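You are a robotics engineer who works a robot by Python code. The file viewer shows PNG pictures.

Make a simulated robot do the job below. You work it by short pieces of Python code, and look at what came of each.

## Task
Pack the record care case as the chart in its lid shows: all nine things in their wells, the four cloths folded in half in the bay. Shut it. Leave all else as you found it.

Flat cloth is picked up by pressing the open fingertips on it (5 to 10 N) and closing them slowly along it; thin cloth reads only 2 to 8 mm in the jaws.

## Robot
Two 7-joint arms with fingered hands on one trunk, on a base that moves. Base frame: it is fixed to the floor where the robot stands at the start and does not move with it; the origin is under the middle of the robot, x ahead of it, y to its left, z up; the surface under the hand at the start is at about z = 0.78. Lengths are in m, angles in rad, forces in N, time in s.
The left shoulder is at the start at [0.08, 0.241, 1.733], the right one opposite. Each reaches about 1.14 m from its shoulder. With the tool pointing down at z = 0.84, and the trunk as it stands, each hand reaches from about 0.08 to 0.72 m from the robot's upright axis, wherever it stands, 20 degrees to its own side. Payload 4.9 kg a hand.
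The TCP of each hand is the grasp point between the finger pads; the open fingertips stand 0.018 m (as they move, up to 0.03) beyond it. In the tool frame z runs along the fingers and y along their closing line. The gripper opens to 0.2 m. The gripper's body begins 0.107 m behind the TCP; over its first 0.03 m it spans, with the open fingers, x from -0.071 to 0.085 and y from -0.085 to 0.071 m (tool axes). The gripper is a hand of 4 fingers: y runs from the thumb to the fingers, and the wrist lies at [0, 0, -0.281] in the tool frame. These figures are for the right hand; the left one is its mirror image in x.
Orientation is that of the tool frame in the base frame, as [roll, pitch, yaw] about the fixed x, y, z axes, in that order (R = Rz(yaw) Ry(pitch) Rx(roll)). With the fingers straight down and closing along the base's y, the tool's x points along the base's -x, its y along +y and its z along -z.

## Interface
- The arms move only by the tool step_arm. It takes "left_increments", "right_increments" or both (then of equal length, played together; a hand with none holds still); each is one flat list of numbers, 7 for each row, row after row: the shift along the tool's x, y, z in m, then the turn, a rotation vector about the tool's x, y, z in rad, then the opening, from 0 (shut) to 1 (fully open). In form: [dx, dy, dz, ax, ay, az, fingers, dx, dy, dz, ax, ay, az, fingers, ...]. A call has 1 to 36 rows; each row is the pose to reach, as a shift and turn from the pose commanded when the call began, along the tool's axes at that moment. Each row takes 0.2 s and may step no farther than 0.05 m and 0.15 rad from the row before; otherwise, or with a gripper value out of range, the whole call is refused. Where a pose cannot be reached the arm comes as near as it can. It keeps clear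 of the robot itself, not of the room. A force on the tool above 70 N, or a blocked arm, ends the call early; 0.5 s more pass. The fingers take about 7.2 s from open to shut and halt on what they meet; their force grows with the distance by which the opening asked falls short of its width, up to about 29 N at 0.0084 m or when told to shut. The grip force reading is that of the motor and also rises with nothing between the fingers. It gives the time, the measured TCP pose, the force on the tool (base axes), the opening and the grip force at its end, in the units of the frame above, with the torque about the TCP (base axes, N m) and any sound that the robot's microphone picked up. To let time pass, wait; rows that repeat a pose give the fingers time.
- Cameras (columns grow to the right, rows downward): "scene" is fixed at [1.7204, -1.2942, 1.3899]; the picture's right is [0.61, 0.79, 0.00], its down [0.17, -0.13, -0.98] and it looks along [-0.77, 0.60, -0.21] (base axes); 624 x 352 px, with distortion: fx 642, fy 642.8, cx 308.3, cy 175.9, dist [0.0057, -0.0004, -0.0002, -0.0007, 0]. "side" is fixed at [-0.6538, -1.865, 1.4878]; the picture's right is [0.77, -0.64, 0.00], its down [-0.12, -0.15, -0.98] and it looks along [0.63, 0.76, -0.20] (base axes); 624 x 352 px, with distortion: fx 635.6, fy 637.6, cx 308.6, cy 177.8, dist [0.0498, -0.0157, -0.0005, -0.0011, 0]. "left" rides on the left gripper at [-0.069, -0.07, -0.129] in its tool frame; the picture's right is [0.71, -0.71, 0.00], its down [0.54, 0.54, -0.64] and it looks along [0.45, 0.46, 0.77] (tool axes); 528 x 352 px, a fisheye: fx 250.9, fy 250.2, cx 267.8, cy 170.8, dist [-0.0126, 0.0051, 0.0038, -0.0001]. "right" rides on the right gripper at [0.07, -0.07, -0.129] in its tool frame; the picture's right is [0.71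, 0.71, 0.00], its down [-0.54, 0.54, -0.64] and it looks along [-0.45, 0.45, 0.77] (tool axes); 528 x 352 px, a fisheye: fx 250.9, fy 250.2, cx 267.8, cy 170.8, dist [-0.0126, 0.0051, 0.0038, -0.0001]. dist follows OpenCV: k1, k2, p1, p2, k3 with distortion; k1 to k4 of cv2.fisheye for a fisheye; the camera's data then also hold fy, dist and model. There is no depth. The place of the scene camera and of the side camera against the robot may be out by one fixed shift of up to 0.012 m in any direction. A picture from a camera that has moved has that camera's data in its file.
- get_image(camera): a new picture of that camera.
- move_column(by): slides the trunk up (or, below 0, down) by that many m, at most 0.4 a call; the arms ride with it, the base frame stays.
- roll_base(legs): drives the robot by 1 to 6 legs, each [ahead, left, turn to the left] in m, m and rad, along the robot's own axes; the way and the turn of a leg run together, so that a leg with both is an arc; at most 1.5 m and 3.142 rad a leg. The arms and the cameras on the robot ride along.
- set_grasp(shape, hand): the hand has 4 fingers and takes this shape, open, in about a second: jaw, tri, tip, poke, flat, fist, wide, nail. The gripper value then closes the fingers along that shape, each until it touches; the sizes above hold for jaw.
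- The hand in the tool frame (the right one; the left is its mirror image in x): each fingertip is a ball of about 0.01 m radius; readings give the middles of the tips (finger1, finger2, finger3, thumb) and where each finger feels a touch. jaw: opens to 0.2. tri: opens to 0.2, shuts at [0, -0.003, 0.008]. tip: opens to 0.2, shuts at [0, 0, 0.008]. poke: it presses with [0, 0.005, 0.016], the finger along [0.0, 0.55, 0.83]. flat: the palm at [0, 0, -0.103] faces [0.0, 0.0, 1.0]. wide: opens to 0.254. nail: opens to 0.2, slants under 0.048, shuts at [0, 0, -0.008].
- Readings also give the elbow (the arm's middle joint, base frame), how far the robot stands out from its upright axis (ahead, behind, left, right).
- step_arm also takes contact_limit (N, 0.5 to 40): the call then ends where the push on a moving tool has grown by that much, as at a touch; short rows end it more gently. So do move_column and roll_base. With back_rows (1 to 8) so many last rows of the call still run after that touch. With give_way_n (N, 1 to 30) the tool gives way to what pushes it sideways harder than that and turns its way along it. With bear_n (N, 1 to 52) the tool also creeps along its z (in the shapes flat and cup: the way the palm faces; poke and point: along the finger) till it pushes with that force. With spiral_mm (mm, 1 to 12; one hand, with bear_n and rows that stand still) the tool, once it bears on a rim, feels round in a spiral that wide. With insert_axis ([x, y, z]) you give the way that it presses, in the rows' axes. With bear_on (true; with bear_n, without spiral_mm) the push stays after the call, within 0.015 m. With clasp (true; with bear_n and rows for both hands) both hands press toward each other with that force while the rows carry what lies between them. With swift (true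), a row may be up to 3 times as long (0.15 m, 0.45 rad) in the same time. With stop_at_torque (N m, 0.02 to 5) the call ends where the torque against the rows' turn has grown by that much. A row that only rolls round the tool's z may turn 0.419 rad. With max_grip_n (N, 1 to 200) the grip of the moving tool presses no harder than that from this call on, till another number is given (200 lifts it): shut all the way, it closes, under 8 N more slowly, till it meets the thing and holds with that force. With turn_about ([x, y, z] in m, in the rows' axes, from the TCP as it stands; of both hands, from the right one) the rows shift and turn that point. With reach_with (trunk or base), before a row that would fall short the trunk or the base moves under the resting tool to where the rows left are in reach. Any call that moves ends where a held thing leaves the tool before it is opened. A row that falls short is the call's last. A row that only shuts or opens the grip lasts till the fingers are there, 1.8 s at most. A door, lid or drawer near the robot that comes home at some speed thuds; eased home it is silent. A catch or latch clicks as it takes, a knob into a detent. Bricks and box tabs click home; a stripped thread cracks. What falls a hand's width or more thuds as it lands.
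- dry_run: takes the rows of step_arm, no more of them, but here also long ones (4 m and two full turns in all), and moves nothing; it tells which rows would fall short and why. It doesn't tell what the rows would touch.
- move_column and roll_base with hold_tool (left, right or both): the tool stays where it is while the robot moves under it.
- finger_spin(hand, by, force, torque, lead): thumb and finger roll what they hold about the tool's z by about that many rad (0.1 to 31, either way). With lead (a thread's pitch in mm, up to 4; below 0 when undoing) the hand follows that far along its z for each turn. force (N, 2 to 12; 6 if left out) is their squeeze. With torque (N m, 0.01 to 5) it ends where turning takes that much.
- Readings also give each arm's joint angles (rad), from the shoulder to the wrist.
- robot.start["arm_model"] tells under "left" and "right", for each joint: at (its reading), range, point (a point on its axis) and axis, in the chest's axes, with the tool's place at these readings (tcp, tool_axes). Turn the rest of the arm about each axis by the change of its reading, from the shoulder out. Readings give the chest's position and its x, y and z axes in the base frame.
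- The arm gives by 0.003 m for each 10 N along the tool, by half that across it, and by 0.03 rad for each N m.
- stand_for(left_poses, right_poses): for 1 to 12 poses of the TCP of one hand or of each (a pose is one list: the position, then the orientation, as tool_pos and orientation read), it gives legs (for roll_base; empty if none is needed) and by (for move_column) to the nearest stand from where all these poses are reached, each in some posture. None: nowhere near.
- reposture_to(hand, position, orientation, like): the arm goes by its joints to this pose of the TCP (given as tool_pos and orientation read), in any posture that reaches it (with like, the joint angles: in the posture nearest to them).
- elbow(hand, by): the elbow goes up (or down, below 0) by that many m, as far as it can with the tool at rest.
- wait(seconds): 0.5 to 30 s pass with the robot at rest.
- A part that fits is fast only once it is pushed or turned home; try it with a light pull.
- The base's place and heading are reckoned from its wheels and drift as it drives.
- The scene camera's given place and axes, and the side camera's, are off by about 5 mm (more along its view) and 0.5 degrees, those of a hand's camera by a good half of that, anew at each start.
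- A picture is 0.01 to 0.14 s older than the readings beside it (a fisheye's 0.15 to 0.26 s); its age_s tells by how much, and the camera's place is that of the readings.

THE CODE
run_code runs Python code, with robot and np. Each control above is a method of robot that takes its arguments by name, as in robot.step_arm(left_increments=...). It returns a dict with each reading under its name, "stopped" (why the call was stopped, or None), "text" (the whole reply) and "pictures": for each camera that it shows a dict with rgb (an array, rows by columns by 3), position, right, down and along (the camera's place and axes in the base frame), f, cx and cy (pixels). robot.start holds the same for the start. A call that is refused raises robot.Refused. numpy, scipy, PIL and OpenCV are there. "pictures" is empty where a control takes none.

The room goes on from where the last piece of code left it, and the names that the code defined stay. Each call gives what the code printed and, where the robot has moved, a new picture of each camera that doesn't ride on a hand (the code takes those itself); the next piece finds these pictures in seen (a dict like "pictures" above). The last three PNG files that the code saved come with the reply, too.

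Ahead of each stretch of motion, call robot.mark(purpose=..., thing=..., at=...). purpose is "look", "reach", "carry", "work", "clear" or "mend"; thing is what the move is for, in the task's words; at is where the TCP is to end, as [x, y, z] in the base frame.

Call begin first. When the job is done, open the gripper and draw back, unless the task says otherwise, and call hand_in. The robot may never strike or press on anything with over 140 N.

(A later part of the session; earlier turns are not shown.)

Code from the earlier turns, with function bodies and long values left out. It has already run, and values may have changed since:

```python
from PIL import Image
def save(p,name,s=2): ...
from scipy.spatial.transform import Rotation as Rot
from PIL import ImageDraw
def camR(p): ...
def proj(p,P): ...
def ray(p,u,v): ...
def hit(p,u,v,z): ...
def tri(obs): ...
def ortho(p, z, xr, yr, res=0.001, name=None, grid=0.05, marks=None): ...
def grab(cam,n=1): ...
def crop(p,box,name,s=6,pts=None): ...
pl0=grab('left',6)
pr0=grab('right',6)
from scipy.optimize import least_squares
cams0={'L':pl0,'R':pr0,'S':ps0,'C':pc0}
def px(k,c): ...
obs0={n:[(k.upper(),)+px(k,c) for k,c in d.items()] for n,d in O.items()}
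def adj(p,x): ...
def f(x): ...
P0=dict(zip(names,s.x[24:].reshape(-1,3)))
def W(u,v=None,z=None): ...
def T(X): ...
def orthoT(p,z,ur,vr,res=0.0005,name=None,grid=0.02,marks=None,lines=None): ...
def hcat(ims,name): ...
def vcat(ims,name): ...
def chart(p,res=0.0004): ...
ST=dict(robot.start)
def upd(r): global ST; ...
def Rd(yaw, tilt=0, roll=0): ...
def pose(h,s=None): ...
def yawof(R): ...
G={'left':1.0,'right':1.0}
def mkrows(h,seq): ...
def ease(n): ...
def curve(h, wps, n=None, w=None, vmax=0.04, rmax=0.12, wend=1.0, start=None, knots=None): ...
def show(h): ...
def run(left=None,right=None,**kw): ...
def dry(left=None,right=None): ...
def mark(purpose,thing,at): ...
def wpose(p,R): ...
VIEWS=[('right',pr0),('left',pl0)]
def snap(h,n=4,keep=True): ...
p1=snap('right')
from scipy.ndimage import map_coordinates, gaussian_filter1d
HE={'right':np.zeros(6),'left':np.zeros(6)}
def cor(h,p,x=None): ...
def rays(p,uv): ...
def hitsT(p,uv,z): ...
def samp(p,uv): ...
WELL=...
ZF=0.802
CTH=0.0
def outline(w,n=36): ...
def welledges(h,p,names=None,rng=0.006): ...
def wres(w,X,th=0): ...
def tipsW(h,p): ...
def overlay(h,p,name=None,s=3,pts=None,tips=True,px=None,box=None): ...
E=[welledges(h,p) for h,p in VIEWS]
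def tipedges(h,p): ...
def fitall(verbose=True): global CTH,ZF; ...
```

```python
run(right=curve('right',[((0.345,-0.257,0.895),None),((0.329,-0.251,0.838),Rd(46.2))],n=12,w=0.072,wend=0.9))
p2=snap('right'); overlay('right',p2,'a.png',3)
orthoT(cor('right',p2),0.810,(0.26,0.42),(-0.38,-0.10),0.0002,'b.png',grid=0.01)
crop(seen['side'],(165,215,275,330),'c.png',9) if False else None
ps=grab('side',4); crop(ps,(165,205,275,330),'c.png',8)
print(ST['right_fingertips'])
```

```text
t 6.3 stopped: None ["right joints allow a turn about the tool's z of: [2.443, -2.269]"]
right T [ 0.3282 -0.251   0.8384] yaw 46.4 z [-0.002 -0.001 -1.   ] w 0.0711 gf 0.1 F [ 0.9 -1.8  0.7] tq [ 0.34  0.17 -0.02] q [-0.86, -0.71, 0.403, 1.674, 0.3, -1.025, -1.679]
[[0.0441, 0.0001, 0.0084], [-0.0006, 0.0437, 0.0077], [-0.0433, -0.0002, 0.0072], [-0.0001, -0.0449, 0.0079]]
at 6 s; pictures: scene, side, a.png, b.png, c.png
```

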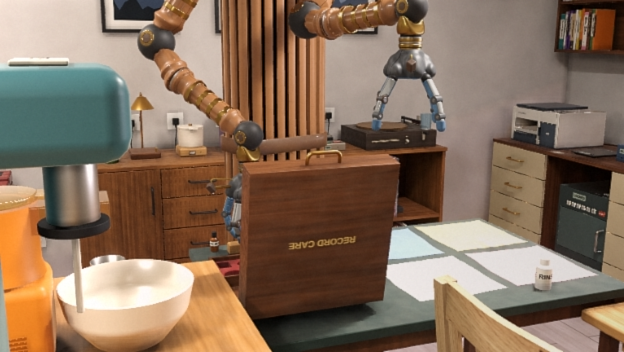

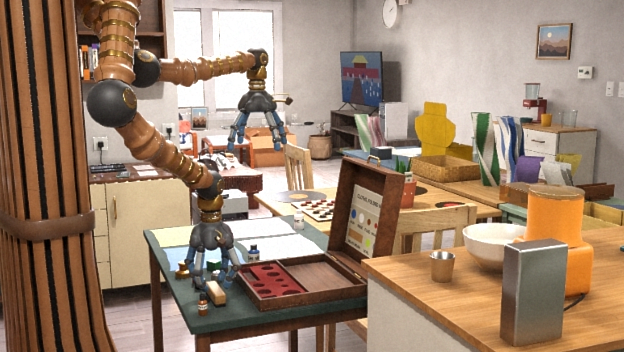

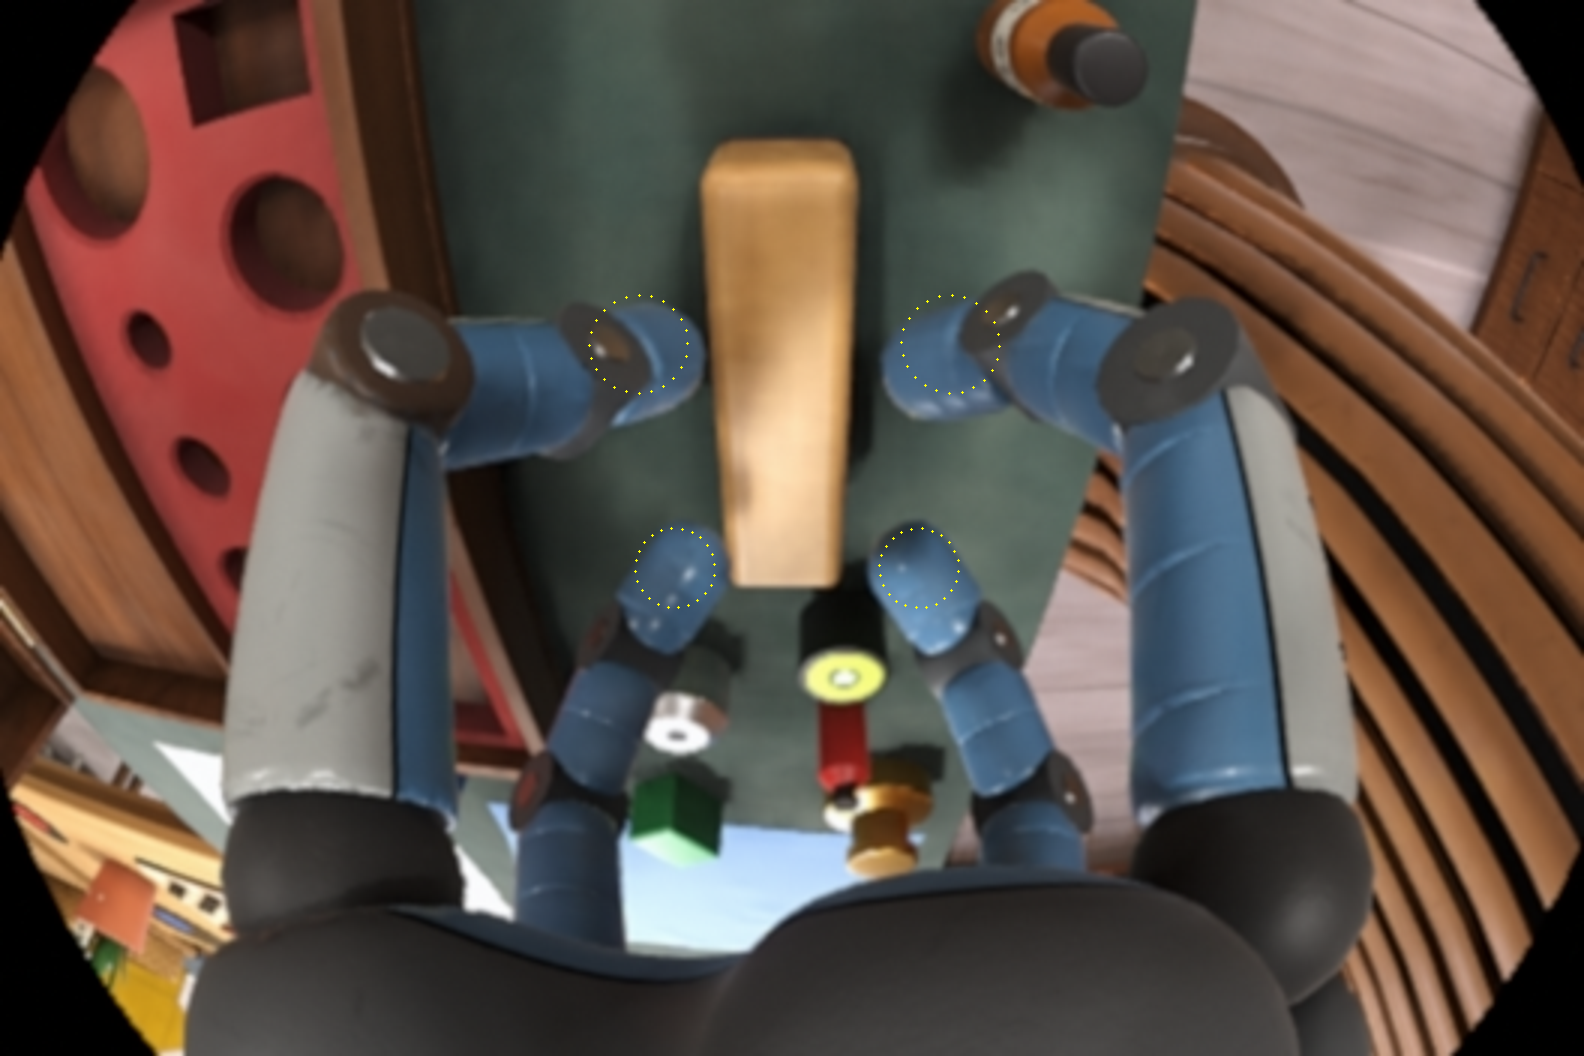

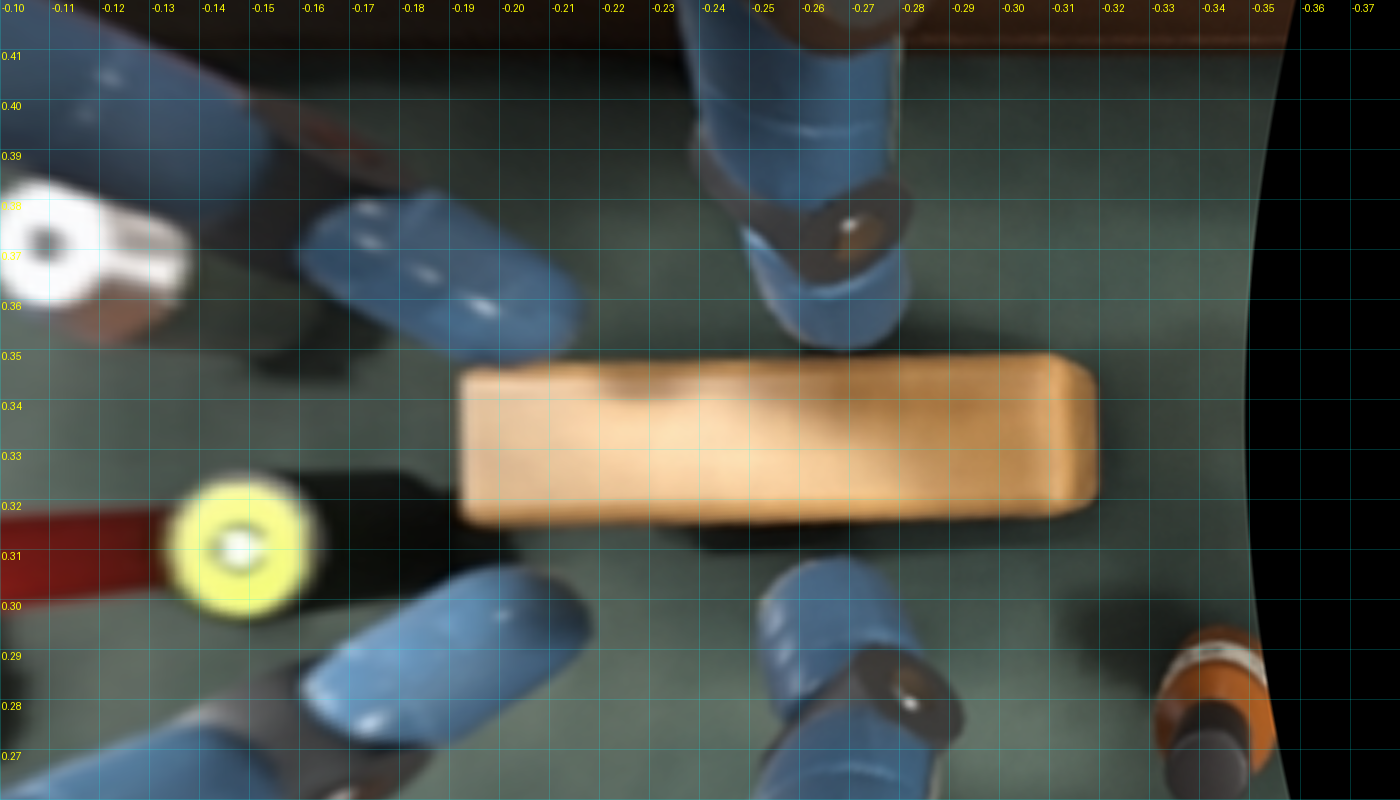

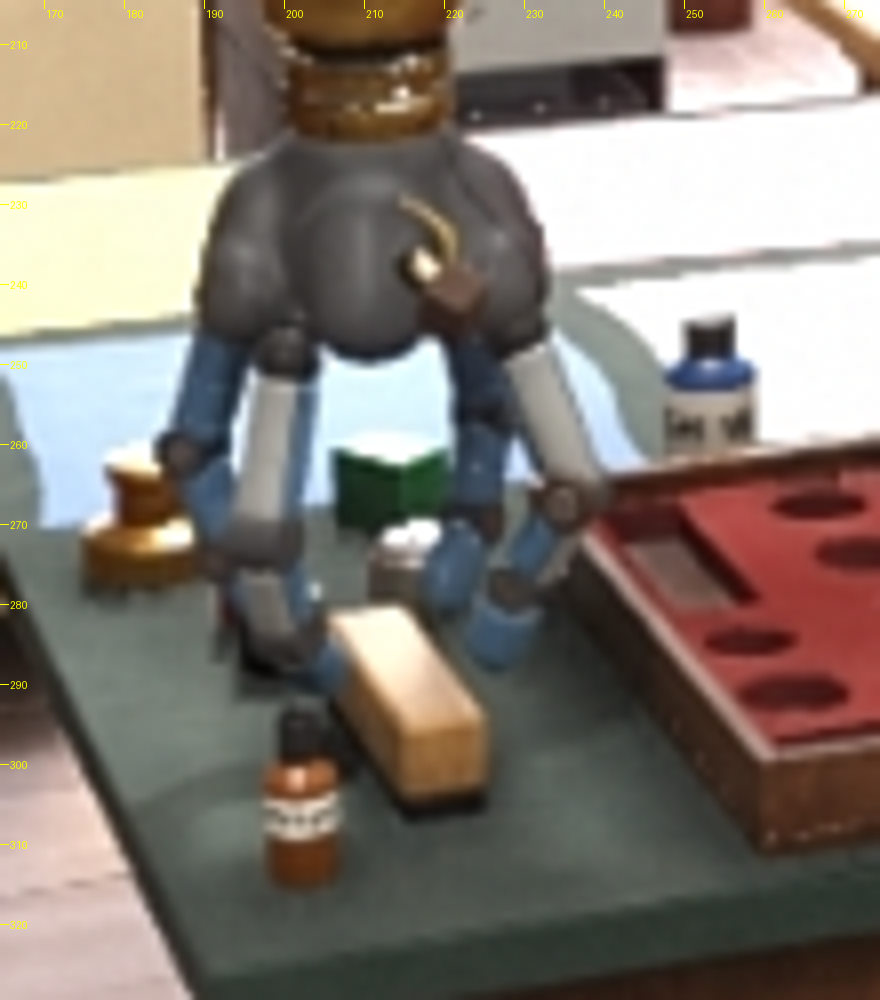

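```python
def ppx(c,s=3,o=(0,0)): return (o[0]+c[0]/s-.5,o[1]+c[1]/s-.5)
# landmarks (name -> pixel) for each view
pr0['PT']={n:o[1:] for n,l in obs0.items() for o in l if o[0]=='R' and n[0]!='w' or (o[0]=='R' and n=='wash')}
pl0['PT']={n:o[1:] for n,l in obs0.items() for o in l if o[0]=='L' and (n[0]!='w' or n in('wash','weight') or n[1]=='_')}
FIX={'S':{n:o[1:] for n,l in obs0.items() for o in l if o[0]=='S'},'C':{n:o[1:] for n,l in obs0.items() for o in l if o[0]=='C'}}
p1['PT']={'level':ppx((966,698),4,(100,0)),'a45':ppx((803,770),4,(100,0)),'sty':ppx((1208,214),4,(100,0)),'green':ppx((756,928),4,(100,0)),'wash':ppx((461,984),4,(100,0)),'FL':ppx((666,842),4,(100,0))}
p2['PT']={'level':ppx((844,677)),'a45':ppx((677,736)),'sty':ppx((1110,68)),'red':ppx((845,800)),'weight':ppx((881,864))}
LM={n:P0[n].copy() for n in P0 if n[0]!='w' or n in('wash','weight') or n[1]=='_'}
FX={'S':np.zeros(6),'C':np.zeros(6)}
WN={'wWASH':'wash','wRINSE':'rinse','wSTY':'sty','wRED':'red','wLEV':'level','w45':'a45'}
def fitall(verbose=True):
    global ZF,CTH
    for h,p in VIEWS:
        if 'E' not in p: p['E']=welledges(h,p)
        if 'TE' not in p: p['TE']=tipedges(h,p) if p['state'][h+'_gripper_width']>0.12 else []
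        p['Euv']=np.array([e[1:] for e in p['E']]); p['Enm']=np.array([e[0] for e in p['E']])
    wn=list(WELL); off=np.r_[0,np.cumsum([len(WELL[n]) for n in wn])]; nv=len(VIEWS); ln=list(LM)
    x0=np.r_[HE['right'],HE['left'],ZF,CTH,0.01,0,np.concatenate([WELL[n] for n in wn]),np.zeros(6*nv),FX['S'],FX['C'],np.concatenate([LM[n] for n in ln])]
    b=16+off[-1]; c=b+6*nv; d0=c+12
    cl=[j for j,n in enumerate(ln) if n[1]=='_' and n[0] in 'ybwp']
    def f(x,rep=False):
        he={'right':x[:6],'left':x[6:12]}; r=[x[:3]/0.003,x[3:6]/0.005,x[6:9]/0.003,x[9:12]/0.005,[(x[12]-0.802)/0.004,(x[14]-0.01)/0.001,x[15]/0.001]]
        X3=x[d0:].reshape(-1,3); L=dict(zip(ln,X3)); r.append((X3[cl,2]-X3[cl,2].mean())/0.001)
        for j,n in enumerate(wn):
            for k,v in WN.items():
                if v==n: L[k]=W(np.r_[x[16+off[j]:18+off[j]],x[12]])
        for j,k in enumerate('SC'):
            y=x[c+6*j:c+6*j+6]; r+=[y[:3]/0.01,y[3:]/0.009]; q=adj(cams0[k],y); ns=[n for n in FIX[k] if n in L]
            r.append(((proj(q,[L[n] for n in ns])-[FIX[k][n] for n in ns])/0.5).ravel())
        for i,(h,p) in enumerate(VIEWS):
            dx=x[b+6*i:b+6*i+6]; r+=[dx[:3]/0.0005,dx[3:]/0.0012]
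            q=cor(h,p,he[h]+dx); e=np.zeros(1); ep=0
            if len(p['E']):
                uv=p['Euv']; X=hitsT(q,uv,x[12]); nm=p['Enm']
                dd=np.linalg.norm(W(X)-q['position'],axis=1); sc=dd/250*np.sqrt(dd/(q['position'][2]-x[12]))
                e=np.zeros(len(uv))
                for j,n in enumerate(wn):
                    m=nm==n
                    if m.any(): e[m]=wres(x[16+off[j]:16+off[j+1]],X[m],x[13])
                r.append(e/sc/0.7)
            if p.get('PT'):
                ns=list(p['PT']); ep=proj(q,[L[n] for n in ns])-[p['PT'][n] for n in ns]; r.append((ep/0.4).ravel())
            if rep: print(i,h,len(e),'rms mm %.2f'%(1000*np.median(abs(e))*1.48),'dx',(dx*1000).round(1),'pt max %.2f'%np.abs(ep).max())
            TE=p['TE']
            if len(TE):
                ry=rays(q,TE[:,4:6]); d=TE[:,:3]-q['position']; dist=np.linalg.norm(np.cross(ry,d),axis=1)
                r.append((dist-x[14]-x[15]*np.cos(TE[:,3])**2)/0.005)
        return np.concatenate(r)
    s=least_squares(f,x0,loss='soft_l1',x_scale=0.002,max_nfev=25); x=s.x
    HE['right']=x[:6]; HE['left']=x[6:12]; ZF=x[12]; CTH=x[13]; FX['S']=x[c:c+6]; FX['C']=x[c+6:c+12]
    for j,n in enumerate(wn): WELL[n]=list(x[16+off[j]:16+off[j+1]])
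    for n,X in zip(ln,x[d0:].reshape(-1,3)): LM[n]=X
    sd=np.sqrt(np.diag(np.linalg.pinv(s.jac.T@s.jac)))
    if verbose:
        f(x,True); print('HE r',(x[:6]*1000).round(1),'l',(x[6:12]*1000).round(1),'ZF %.4f +- %.4f'%(ZF,sd[12]),'th %.2f'%np.degrees(CTH),'tip',x[14:16].round(4))
        for j,n in enumerate(wn): print(n,np.round(WELL[n],4),(sd[16+off[j]:16+off[j]+2]*1000).round(1))
        print({n:T(LM[n]).round(4).tolist() for n in('level','a45','sty','green','wash','red','weight','rinse','FL','FR','b_fl')})
import time; t0=time.time(); fitall(); print(time.time()-t0)
def boxpts(c,hu,hv,z0,z1,yaw):
    R2=Rot.from_euler('z',np.radians(yaw)).as_matrix(); o=[]
    for z in(z0,z1):
        for t in np.linspace(-1,1,13):
            o+=[[hu,t*hv,z],[-hu,t*hv,z]]
        for t in np.linspace(-1,1,5):
            o+=[[t*hu,hv,z],[t*hu,-hv,z]]
    return np.array(o)@R2.T+[c[0],c[1],0]
vcat([orthoT(cor(h,p),0.809,(0.29,0.37),(-0.34,-0.12),0.0002,grid=0.01) for h,p in[('right',p1),('right',p2),('left',pl0)]],'a.png')
```

```text
0 right 338 rms mm 0.74 dx [ 0.2  0.   0.1 -0.3  0.9  0.3] pt max 0.44
1 left 225 rms mm 0.69 dx [ 0.  -0.  -0.1 -0.1 -0.1  0.2] pt max 0.48
2 right 287 rms mm 0.29 dx [-0.3 -0.4  0.4  0.7 -0.   0. ] pt max 0.51
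3 right 158 rms mm 0.43 dx [ 0.1  0.2 -0.6 -0.5 -0.8 -0.3] pt max 0.09
HE r [ 1.3 -2.5  0.2 -3.1  0.  -0.3] l [ 0.2 -0.1 -2.6 -1.9 -2.2  3.4] ZF 0.8011 +- 0.0018 th 0.09 tip [ 0.0104 -0.0001]
wash [ 0.5354 -0.1098  0.0194] [1.  1.2]
rinse [ 0.5356 -0.1716  0.02  ] [1.  1.1]
sty [ 0.5356 -0.2285  0.0127] [0.9 1. ]
red [ 0.5353 -0.2797  0.0104] [0.9 1. ]
weight [ 0.5351 -0.3436  0.0277] [0.9 1. ]
level [ 0.4659 -0.2459  0.0171] [0.9 1. ]
a45 [ 0.4654 -0.302   0.0198] [0.9 1. ]
brush [ 0.4654 -0.1477  0.0169  0.0605] [0.9 1.1]
green [ 0.4659 -0.3564  0.021   0.0155] [0.9 1. ]
{'level': [0.31, -0.1436, 0.8069], 'a45': [0.3713, -0.1095, 0.8111], 'sty': [0.2761, -0.3434, 0.8357], 'green': [0.3845, -0.0033, 0.8109], 'wash': [0.5176, -0.0183, 0.8548], 'red': [0.3069, -0.091, 0.8276], 'weight': [0.2847, -0.0164, 0.8237], 'rinse': [0.822, 0.3687, 0.8505], 'FL': [0.4265, -0.0701, 0.8142], 'FR': [0.4266, -0.3903, 0.8141], 'b_fl': [0.5156, 0.2779, 0.7786]}
4.456317901611328
at 6 s; pictures: a.png
```

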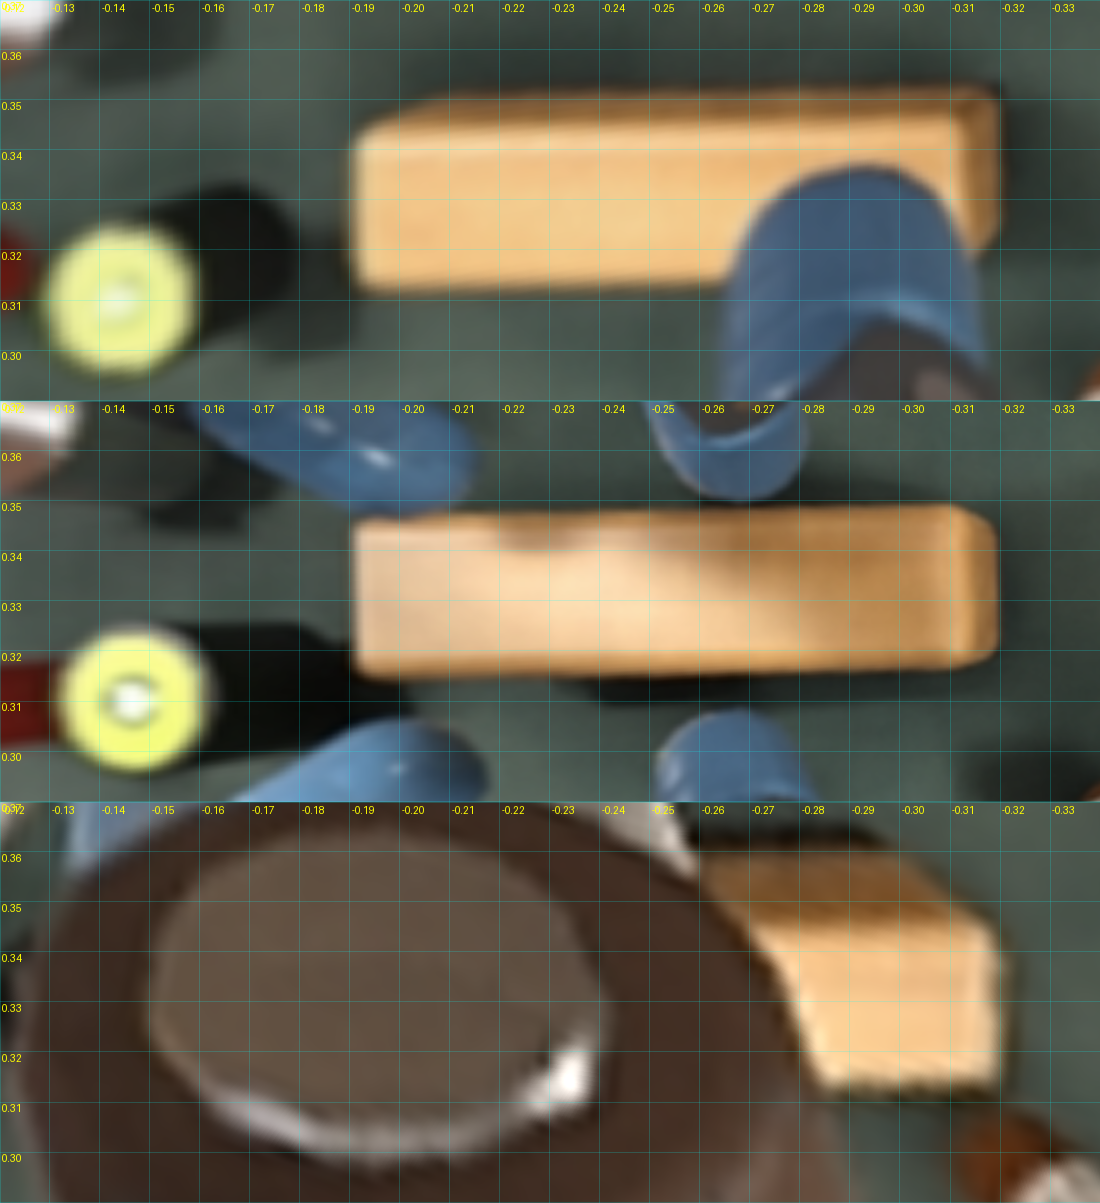

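```python
def hold(h,n,w=None):
    p,R=pose(h); g=G[h] if w is None else w/0.2
    return [(p,R,g)]*n
def tips(h):
    p,R=pose(h); print('tips',np.round(ST[h+'_fingertips'],4).tolist()); return p+np.array(ST[h+'_fingertips'])@R.T
s=curve('right',[((0.332,-0.2555,0.816),Rd(46.1))],n=4,w=0.068)
s+=[(s[-1][0],s[-1][1],0.0)]*2
r=run(right=s,max_grip_n=12)
print(r['text']); print(tips('right').round(4))
p3=snap('right',keep=False); overlay('right',p3,'a.png',3)
```

```text
t 9.5 stopped: None ['right_touch: [[0.0271, -0.0012, 0.0063], [-0.0011, 0.0249, 0.0055], [-0.0236, 0.002, 0.0061], [0.0046, -0.0247, 0.0071]]', "right joints allow a turn about the tool's z of: [2.443, -2.269]"]
right T [ 0.3318 -0.2559  0.8161] yaw 45.9 z [-0.003 -0.    -1.   ] w 0.0465 gf 12.3 F [-1.  -0.3  0.8] tq [ 0.12 -0.16 -0.05] q [-0.873, -0.681, 0.419, 1.593, 0.312, -0.979, -1.696]
t: 9.5
left_tool_pos: [0.5823, -0.0788, 1.1794]
left_orientation: [3.14, -0.002, -3.142]
left_contact_force: [-0.1, -0.1, 0.2]
left_mean force: [-0.09, -0.15, 0.13]
left_torque: [0.03, -0.04, 0.04]
left_gripper_width: 0.1998
left_grasp_force: 0.2
left_shape: jaw
left_fingertips: [[-0.1105, 0.0002, 0.008], [0.0004, 0.1103, 0.0086], [0.1101, -0.0002, 0.0081], [-0.0001, -0.1098, 0.0088]]
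left_joint angles: [-1.433, 0.827, 1.442, 1.628, -0.827, -1.705, 1.478]
left_elbow: [0.166, -0.083, 1.434]
right_tool_pos: [0.2365, -0.3459, 0.8161]
right_orientation: [3.14, -0.002, -2.655]
right_contact_force: [-1.0, 0.0, 0.8]
right_mean force: [-1.04, -0.01, 0.82]
right_torque: [0.06, -0.19, -0.05]
right_gripper_width: 0.0465
right_grasp_force: 12.3
right_shape: jaw
right_fingertips: [[0.0325, 0.0039, 0.0071], [0.0027, 0.03, 0.0059], [-0.0296, -0.0024, 0.0062], [-0.0003, -0.0277, 0.0073]]
right_touch: [[0.0271, -0.0012, 0.0063], [-0.0011, 0.0249, 0.0055], [-0.0236, 0.002, 0.0061], [0.0046, -0.0247, 0.0071]]
right_joint angles: [-0.873, -0.681, 0.419, 1.593, 0.312, -0.979, -1.696]
right_elbow: [-0.069, -0.445, 1.361]
right joints allow a turn about the tool's z of: [2.443, -2.269]
trunk travel left (down, up): [-0.75, 0.09]
robot x, y, heading: [0.0012, -0.0012, 0.003]
stands out: [0.7, 0.3, 0.34, 0.53]
chest position: [0.0032, -0.0044, 1.7324]
chest axes: [[1.0, 0.0, -0.0018], [0.0, 1.0, 0.0025], [0.0018, -0.0025, 1.0]]
tips [[0.0325, 0.0039, 0.0071], [0.0027, 0.03, 0.0059], [-0.0296, -0.0024, 0.0062], [-0.0003, -0.0277, 0.0073]]
[[ 0.3064 -0.2765  0.8091]
 [ 0.3084 -0.2369  0.8103]
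 [ 0.3541 -0.2363  0.8098]
 [ 0.3519 -0.275   0.8088]]
at 9 s; pictures: scene, side, a.png
```

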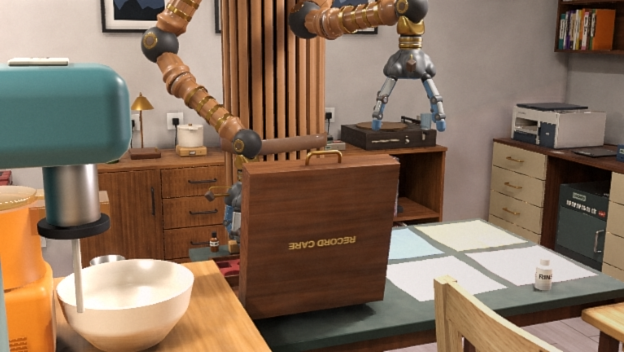

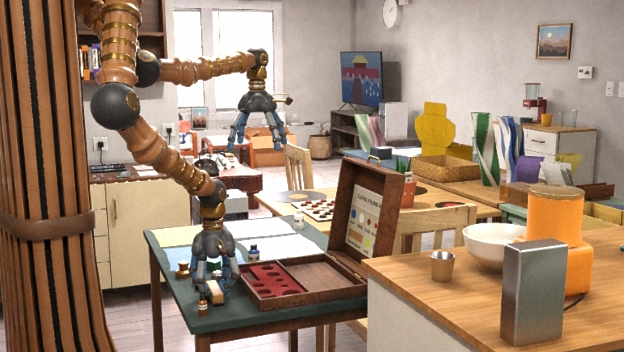

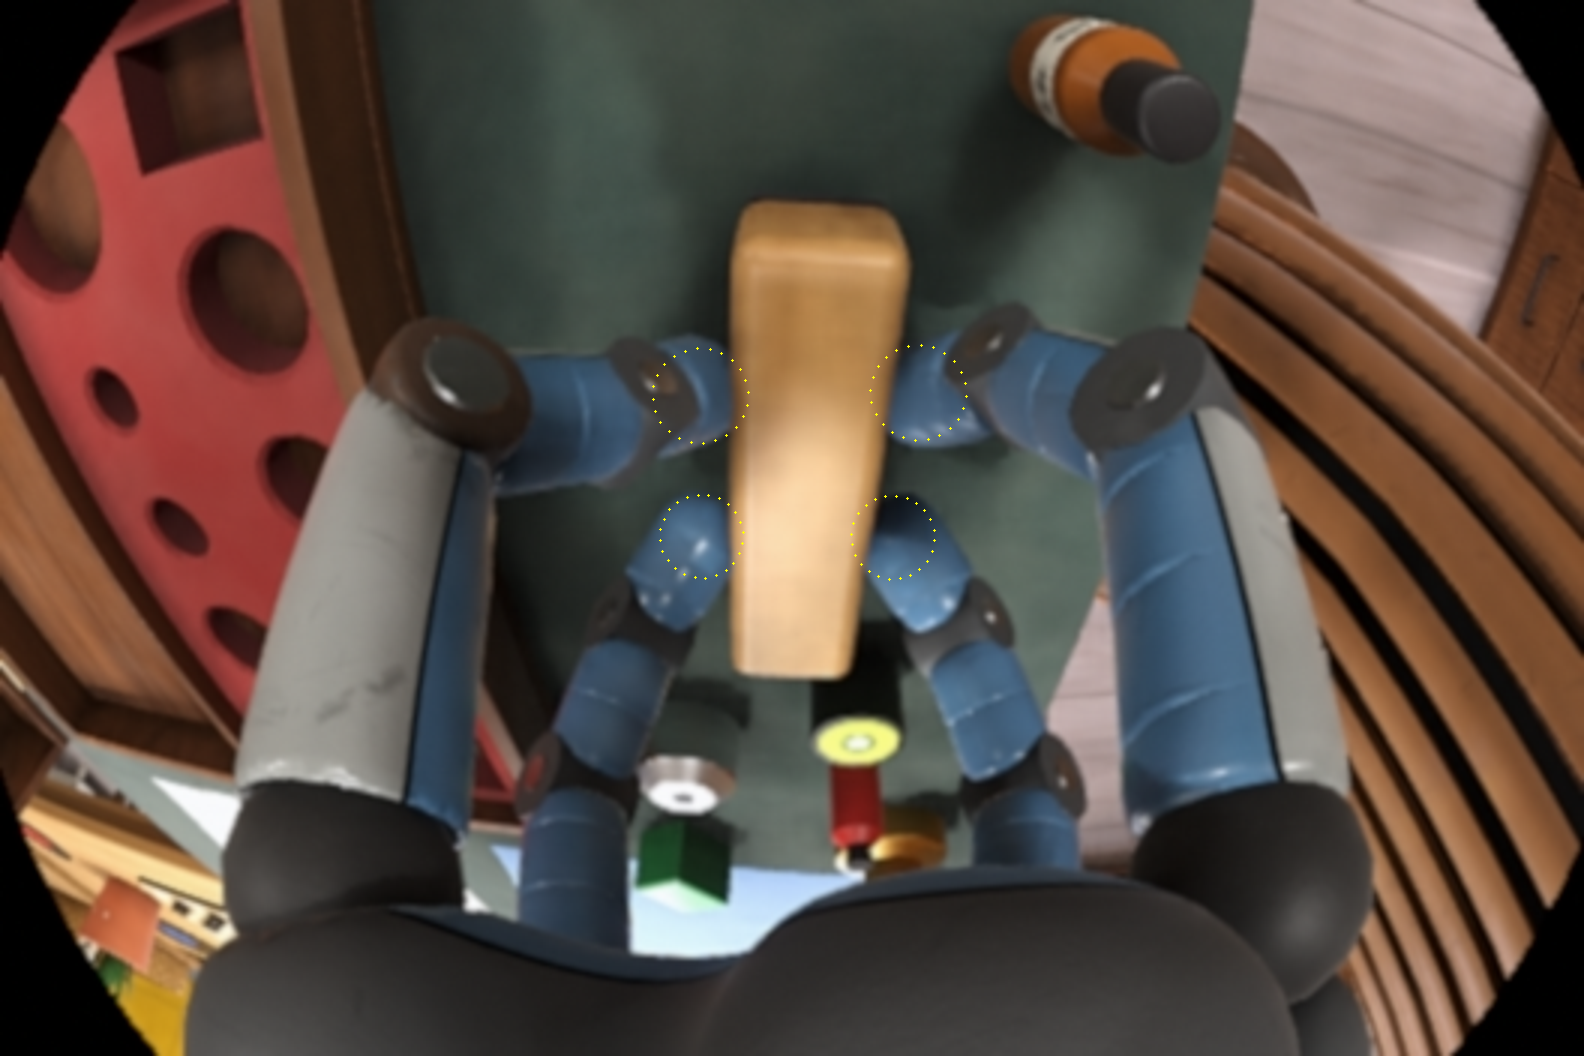

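```python
def brushfit(p,ztop,c0,name=None):
    q=cor('right',p); out={}
    for sg in(1,-1):
        pts=[]
        for v in np.linspace(-0.048,0.05,30):
            ts=np.linspace(0.006,0.026,81); X=np.c_[c0[0]+sg*ts,np.full(81,c0[1]+v),np.full(81,ztop-0.003)]
            c=samp(p,proj(q,W(X))); y=c[:,1]-c[:,2]+0.5*(c[:,0]-c[:,1])*0; y=c[:,1].copy()
            y2=c[:,1]-c[:,2]
            g=np.gradient(gaussian_filter1d(y2,2)); k=np.argmin(g); pts.append((v,c0[0]+sg*ts[k]))
        pts=np.array(pts); s=least_squares(lambda x:(x[0]+x[1]*pts[:,0]-pts[:,1])/0.0003,[np.median(pts[:,1]),0],loss='cauchy'); out[sg]=s.x
    u=(out[1][0]+out[-1][0])/2; yaw=-np.degrees((out[1][1]+out[-1][1])/2)
    print('u %.4f width %.4f yaw %.2f'%(u,out[1][0]-out[-1][0],yaw),np.degrees([out[1][1],out[-1][1]]).round(2))
    return u,yaw
brushfit(p2,0.816,(0.332,-0.2555)); brushfit(p3,0.816,(0.332,-0.2555))
vcat([orthoT(cor('right',p),0.815,(0.29,0.37),(-0.34,-0.16),0.00015,grid=0.01) for p in(p2,p3)],'a.png')
```

```text
u 0.3318 width 0.0315 yaw 0.99 [-1.02 -0.96]
u 0.3298 width 0.0322 yaw -2.53 [2.66 2.4 ]
at 9 s; pictures: a.png
```

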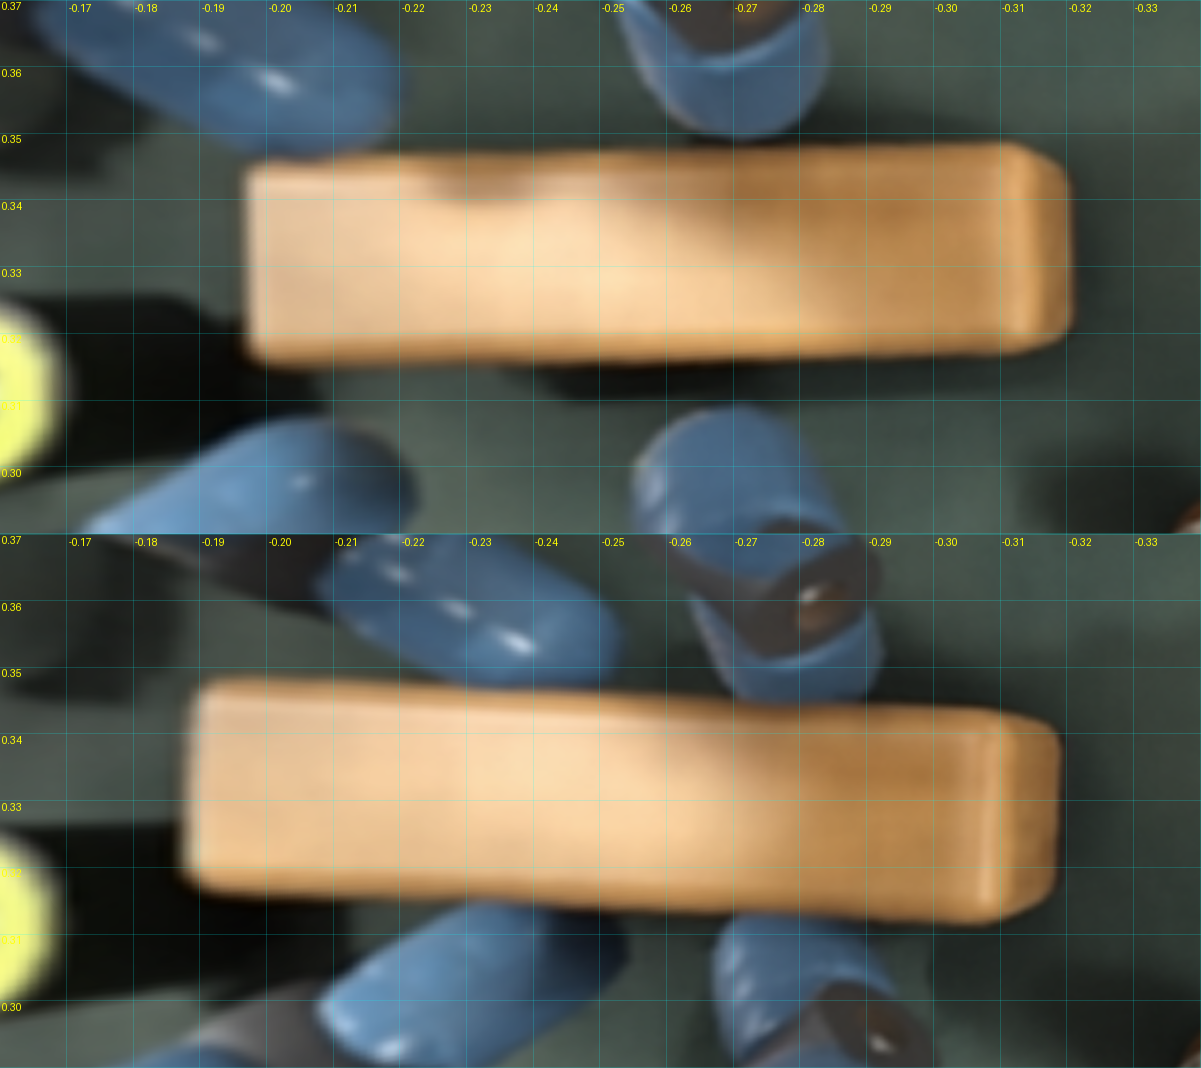

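```python
mark('carry','velvet brush',(0.467,-0.152,0.83))
run(right=curve('right',[((0.335,-0.254,0.855),None),((0.40,-0.205,0.885),None),((0.463,-0.155,0.87),Rd(48.5)),((0.4674,-0.152,0.845),Rd(48.5))],n=12,vmax=0.03))
p4=snap('right',keep=False); overlay('right',p4,'a.png',3,pts=boxpts(WELL['brush'],WELL['brush'][2],WELL['brush'][3],ZF,ZF,0))
tips('right')
pz=pose('right')[0][2]
brushfit(p4,pz+0.003,(0.4654,-0.1477))
orthoT(cor('right',p4),pz+0.002,(0.42,0.51),(-0.24,-0.06),0.00015,'b.png',grid=0.01)
pl=grab('left',4); ps=grab('side',4)
hcat([crop(pl,(330,0,440,100),None,7),crop(ps,(215,230,295,300),None,10)],'c.png')
```

```text
t 12.6 stopped: None ['right_touch: [[0.0267, -0.0024, 0.007], [-0.0014, 0.0252, 0.0066], [-0.0246, 0.0027, 0.0056], [0.0052, -0.0238, 0.0074]]', "right joints allow a turn about the tool's z of: [5.236, -1.745]"]
right T [ 0.4673 -0.151   0.8455] yaw 48.7 z [-0.001  0.004 -1.   ] w 0.0458 gf 11.7 F [-0.  -1.2 -0.2] tq [ 0.17  0.01 -0.11] q [-1.049, -0.393, 0.716, 1.51, 0.272, -1.216, -1.831]
tips [[0.0318, 0.0033, 0.0067], [0.0027, 0.03, 0.0059], [-0.0304, -0.0026, 0.0065], [-0.0003, -0.0277, 0.0073]]
u 0.4654 width 0.0312 yaw 1.32 [-1.18 -1.46]
at 13 s; pictures: scene, side, a.png, b.png, c.png
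```

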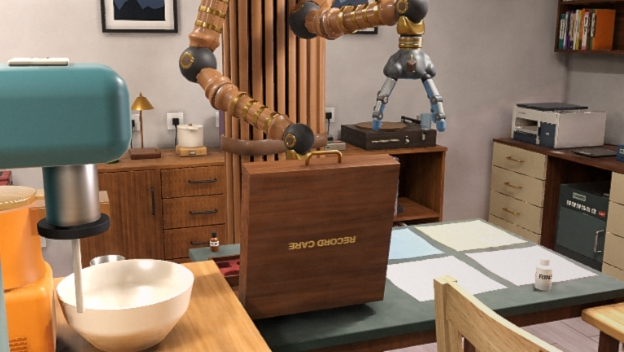

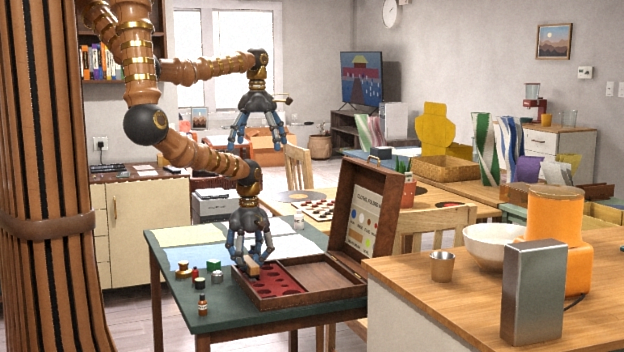

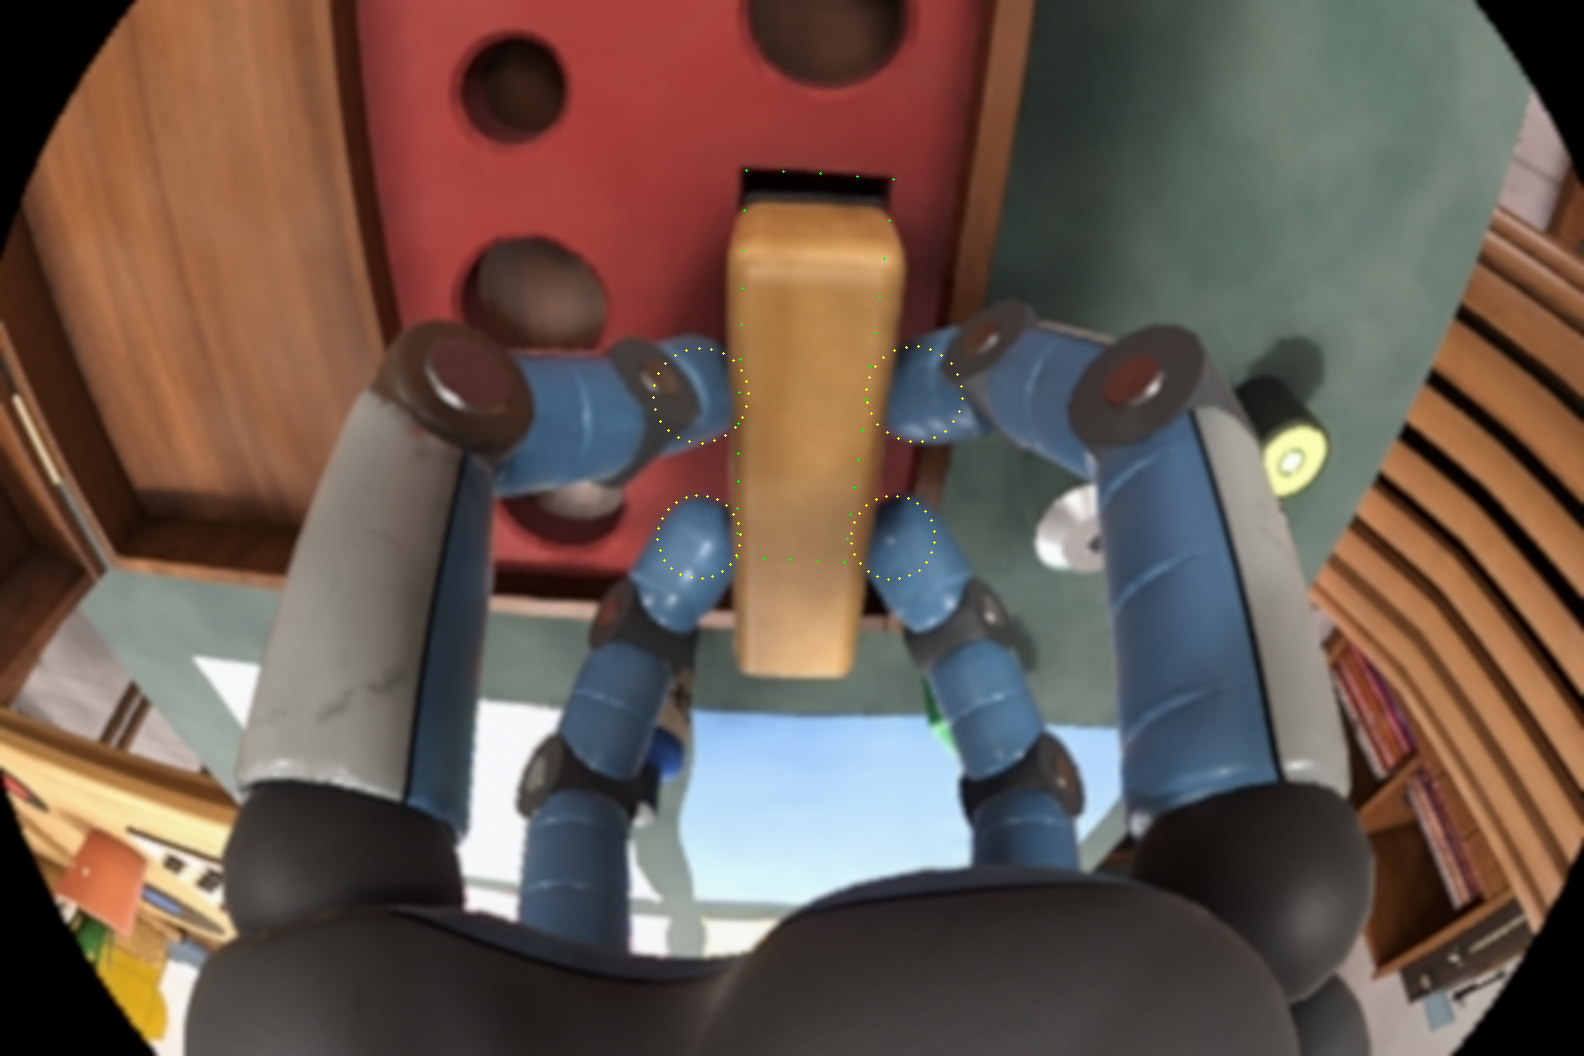

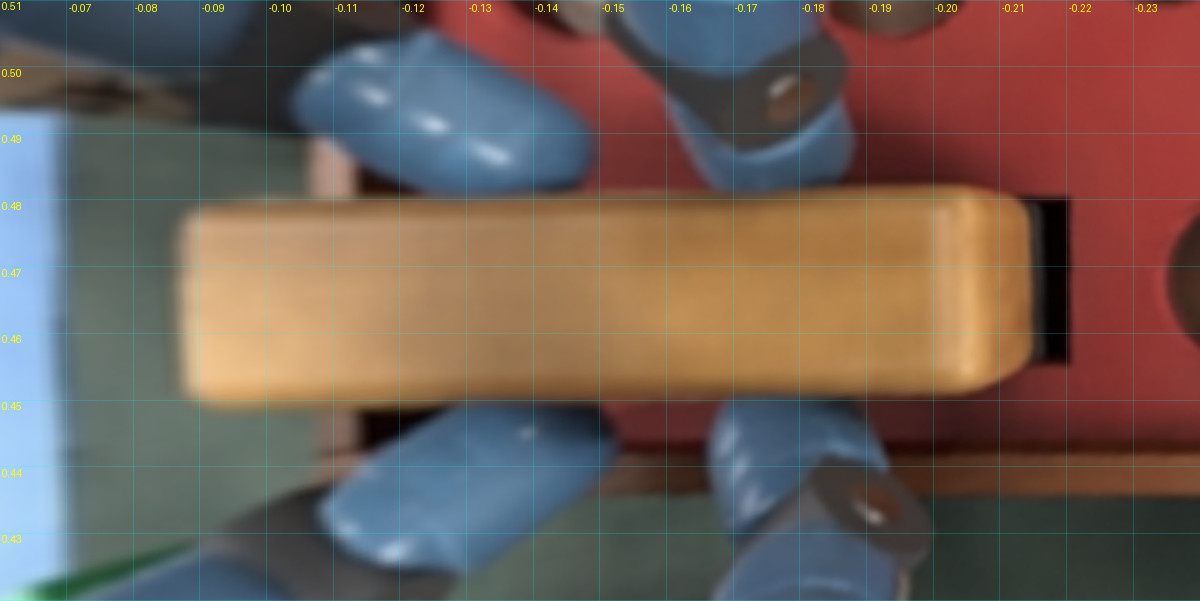

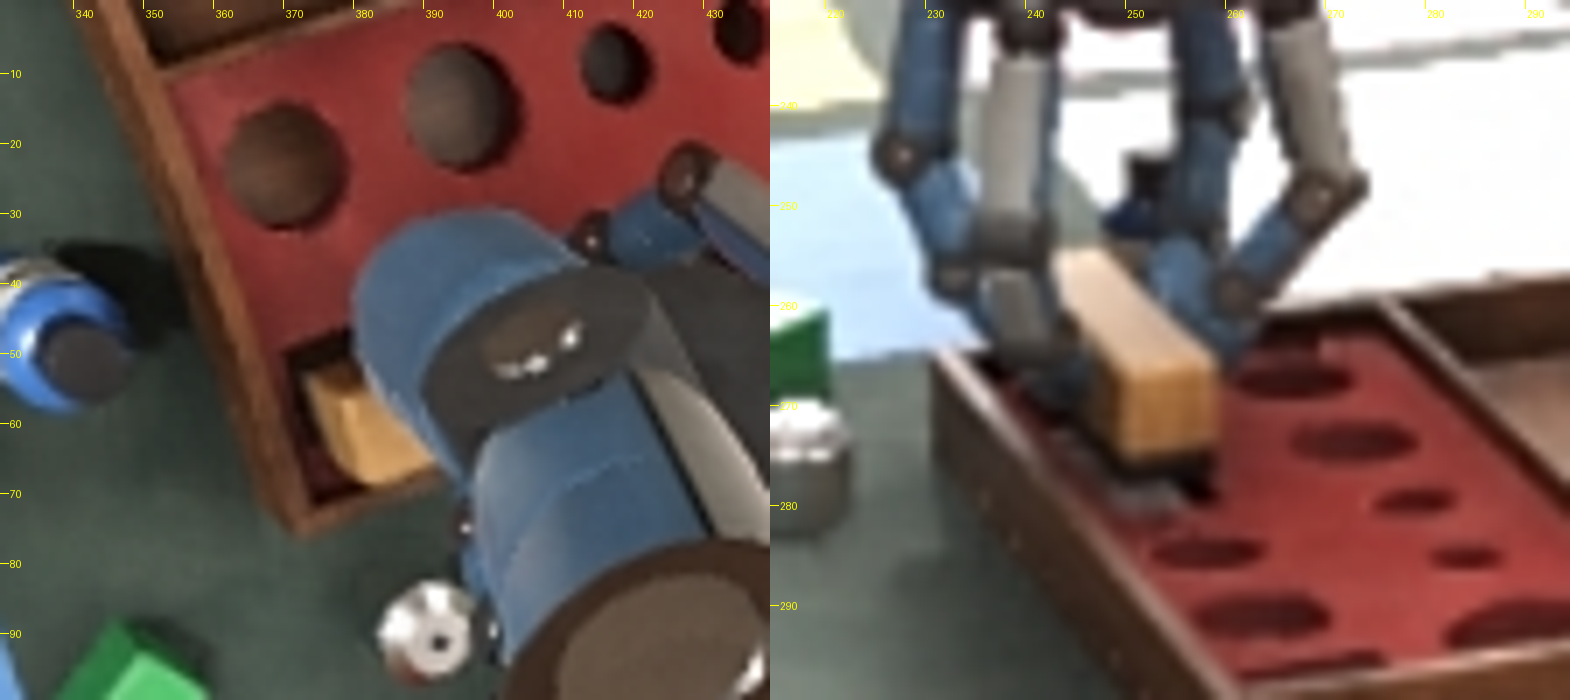

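```python
VIEWS.append(('right',p4)); p4['E']=welledges('right',p4,['sty','rinse','level','brush'],rng=0.004)
p4['E']=[e for e in p4['E'] if e[0]!='brush' or e[2]<65]
p4['PT']={'level':ppx((1292,461))}
fitall()
brushfit(p4,0.849,(0.4654,-0.1477))
q=cor('right',p4); print(T(q['position']))
def prof(p,h,u,vs,z):
    return samp(p,proj(cor(h,p),W(np.c_[np.full(len(vs),u),vs,np.full(len(vs),z)])))
w=WELL['brush']
a=orthoT(q,0.849,(0.44,0.49),(-0.23,-0.07),0.00012,grid=0.005)
b=orthoT(q,0.811,(0.44,0.49),(-0.23,-0.07),0.00012,grid=0.005)
c=orthoT(q,ZF,(0.44,0.49),(-0.23,-0.07),0.00012,grid=0.005,lines=[[(w[0]+i*w[2],w[1]+j*w[3]) for i,j in[(1,1),(1,-1),(-1,-1),(-1,1),(1,1)]]])
vcat([a,b,c],'a.png')
```

```text
0 right 338 rms mm 0.76 dx [ 0.3  0.   0.  -0.3  1.   0.4] pt max 0.42
1 left 225 rms mm 0.69 dx [ 0.  -0.  -0.1 -0.1 -0.1  0.2] pt max 0.48
2 right 287 rms mm 0.28 dx [-0.4 -0.3  0.1  0.6 -0.3 -0. ] pt max 0.50
3 right 158 rms mm 0.45 dx [-0.1  0.5 -0.9 -0.6 -1.4 -0.7] pt max 0.09
4 right 74 rms mm 0.19 dx [ 0.3 -0.2  0.5  0.1  0.5  0.2] pt max 0.03
HE r [ 1.4 -2.7  0.5 -3.8 -0.5 -0.2] l [ 0.3 -0.1 -2.8 -1.4 -2.4  3.7] ZF 0.8015 +- 0.0018 th 0.06 tip [ 0.0104 -0.0001]
wash [ 0.5356 -0.11    0.0193] [1.  1.1]
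rinse [ 0.5359 -0.1716  0.02  ] [0.9 1.1]
sty [ 0.5359 -0.2285  0.0129] [0.9 1. ]
red [ 0.5355 -0.2797  0.0104] [0.9 1. ]
weight [ 0.5352 -0.3435  0.0276] [0.9 1. ]
level [ 0.4661 -0.2459  0.017 ] [0.9 1. ]
a45 [ 0.4657 -0.302   0.0198] [0.8 1. ]
brush [ 0.4657 -0.1479  0.0169  0.0606] [0.9 1.1]
green [ 0.466  -0.3563  0.021   0.0154] [0.9 1. ]
{'level': [0.3105, -0.1439, 0.8075], 'a45': [0.3717, -0.1096, 0.8115], 'sty': [0.2765, -0.3433, 0.8361], 'green': [0.385, -0.0034, 0.8112], 'wash': [0.5179, -0.0185, 0.8552], 'red': [0.3073, -0.0911, 0.8279], 'weight': [0.2852, -0.0165, 0.824], 'rinse': [0.8223, 0.3682, 0.8508], 'FL': [0.4269, -0.0703, 0.8146], 'FR': [0.4268, -0.3902, 0.8145], 'b_fl': [0.516, 0.2775, 0.779]}
u 0.4654 width 0.0311 yaw 1.34 [-1.23 -1.45]
[ 0.47223116 -0.25165409  0.97194623]
at 13 s; pictures: a.png
```

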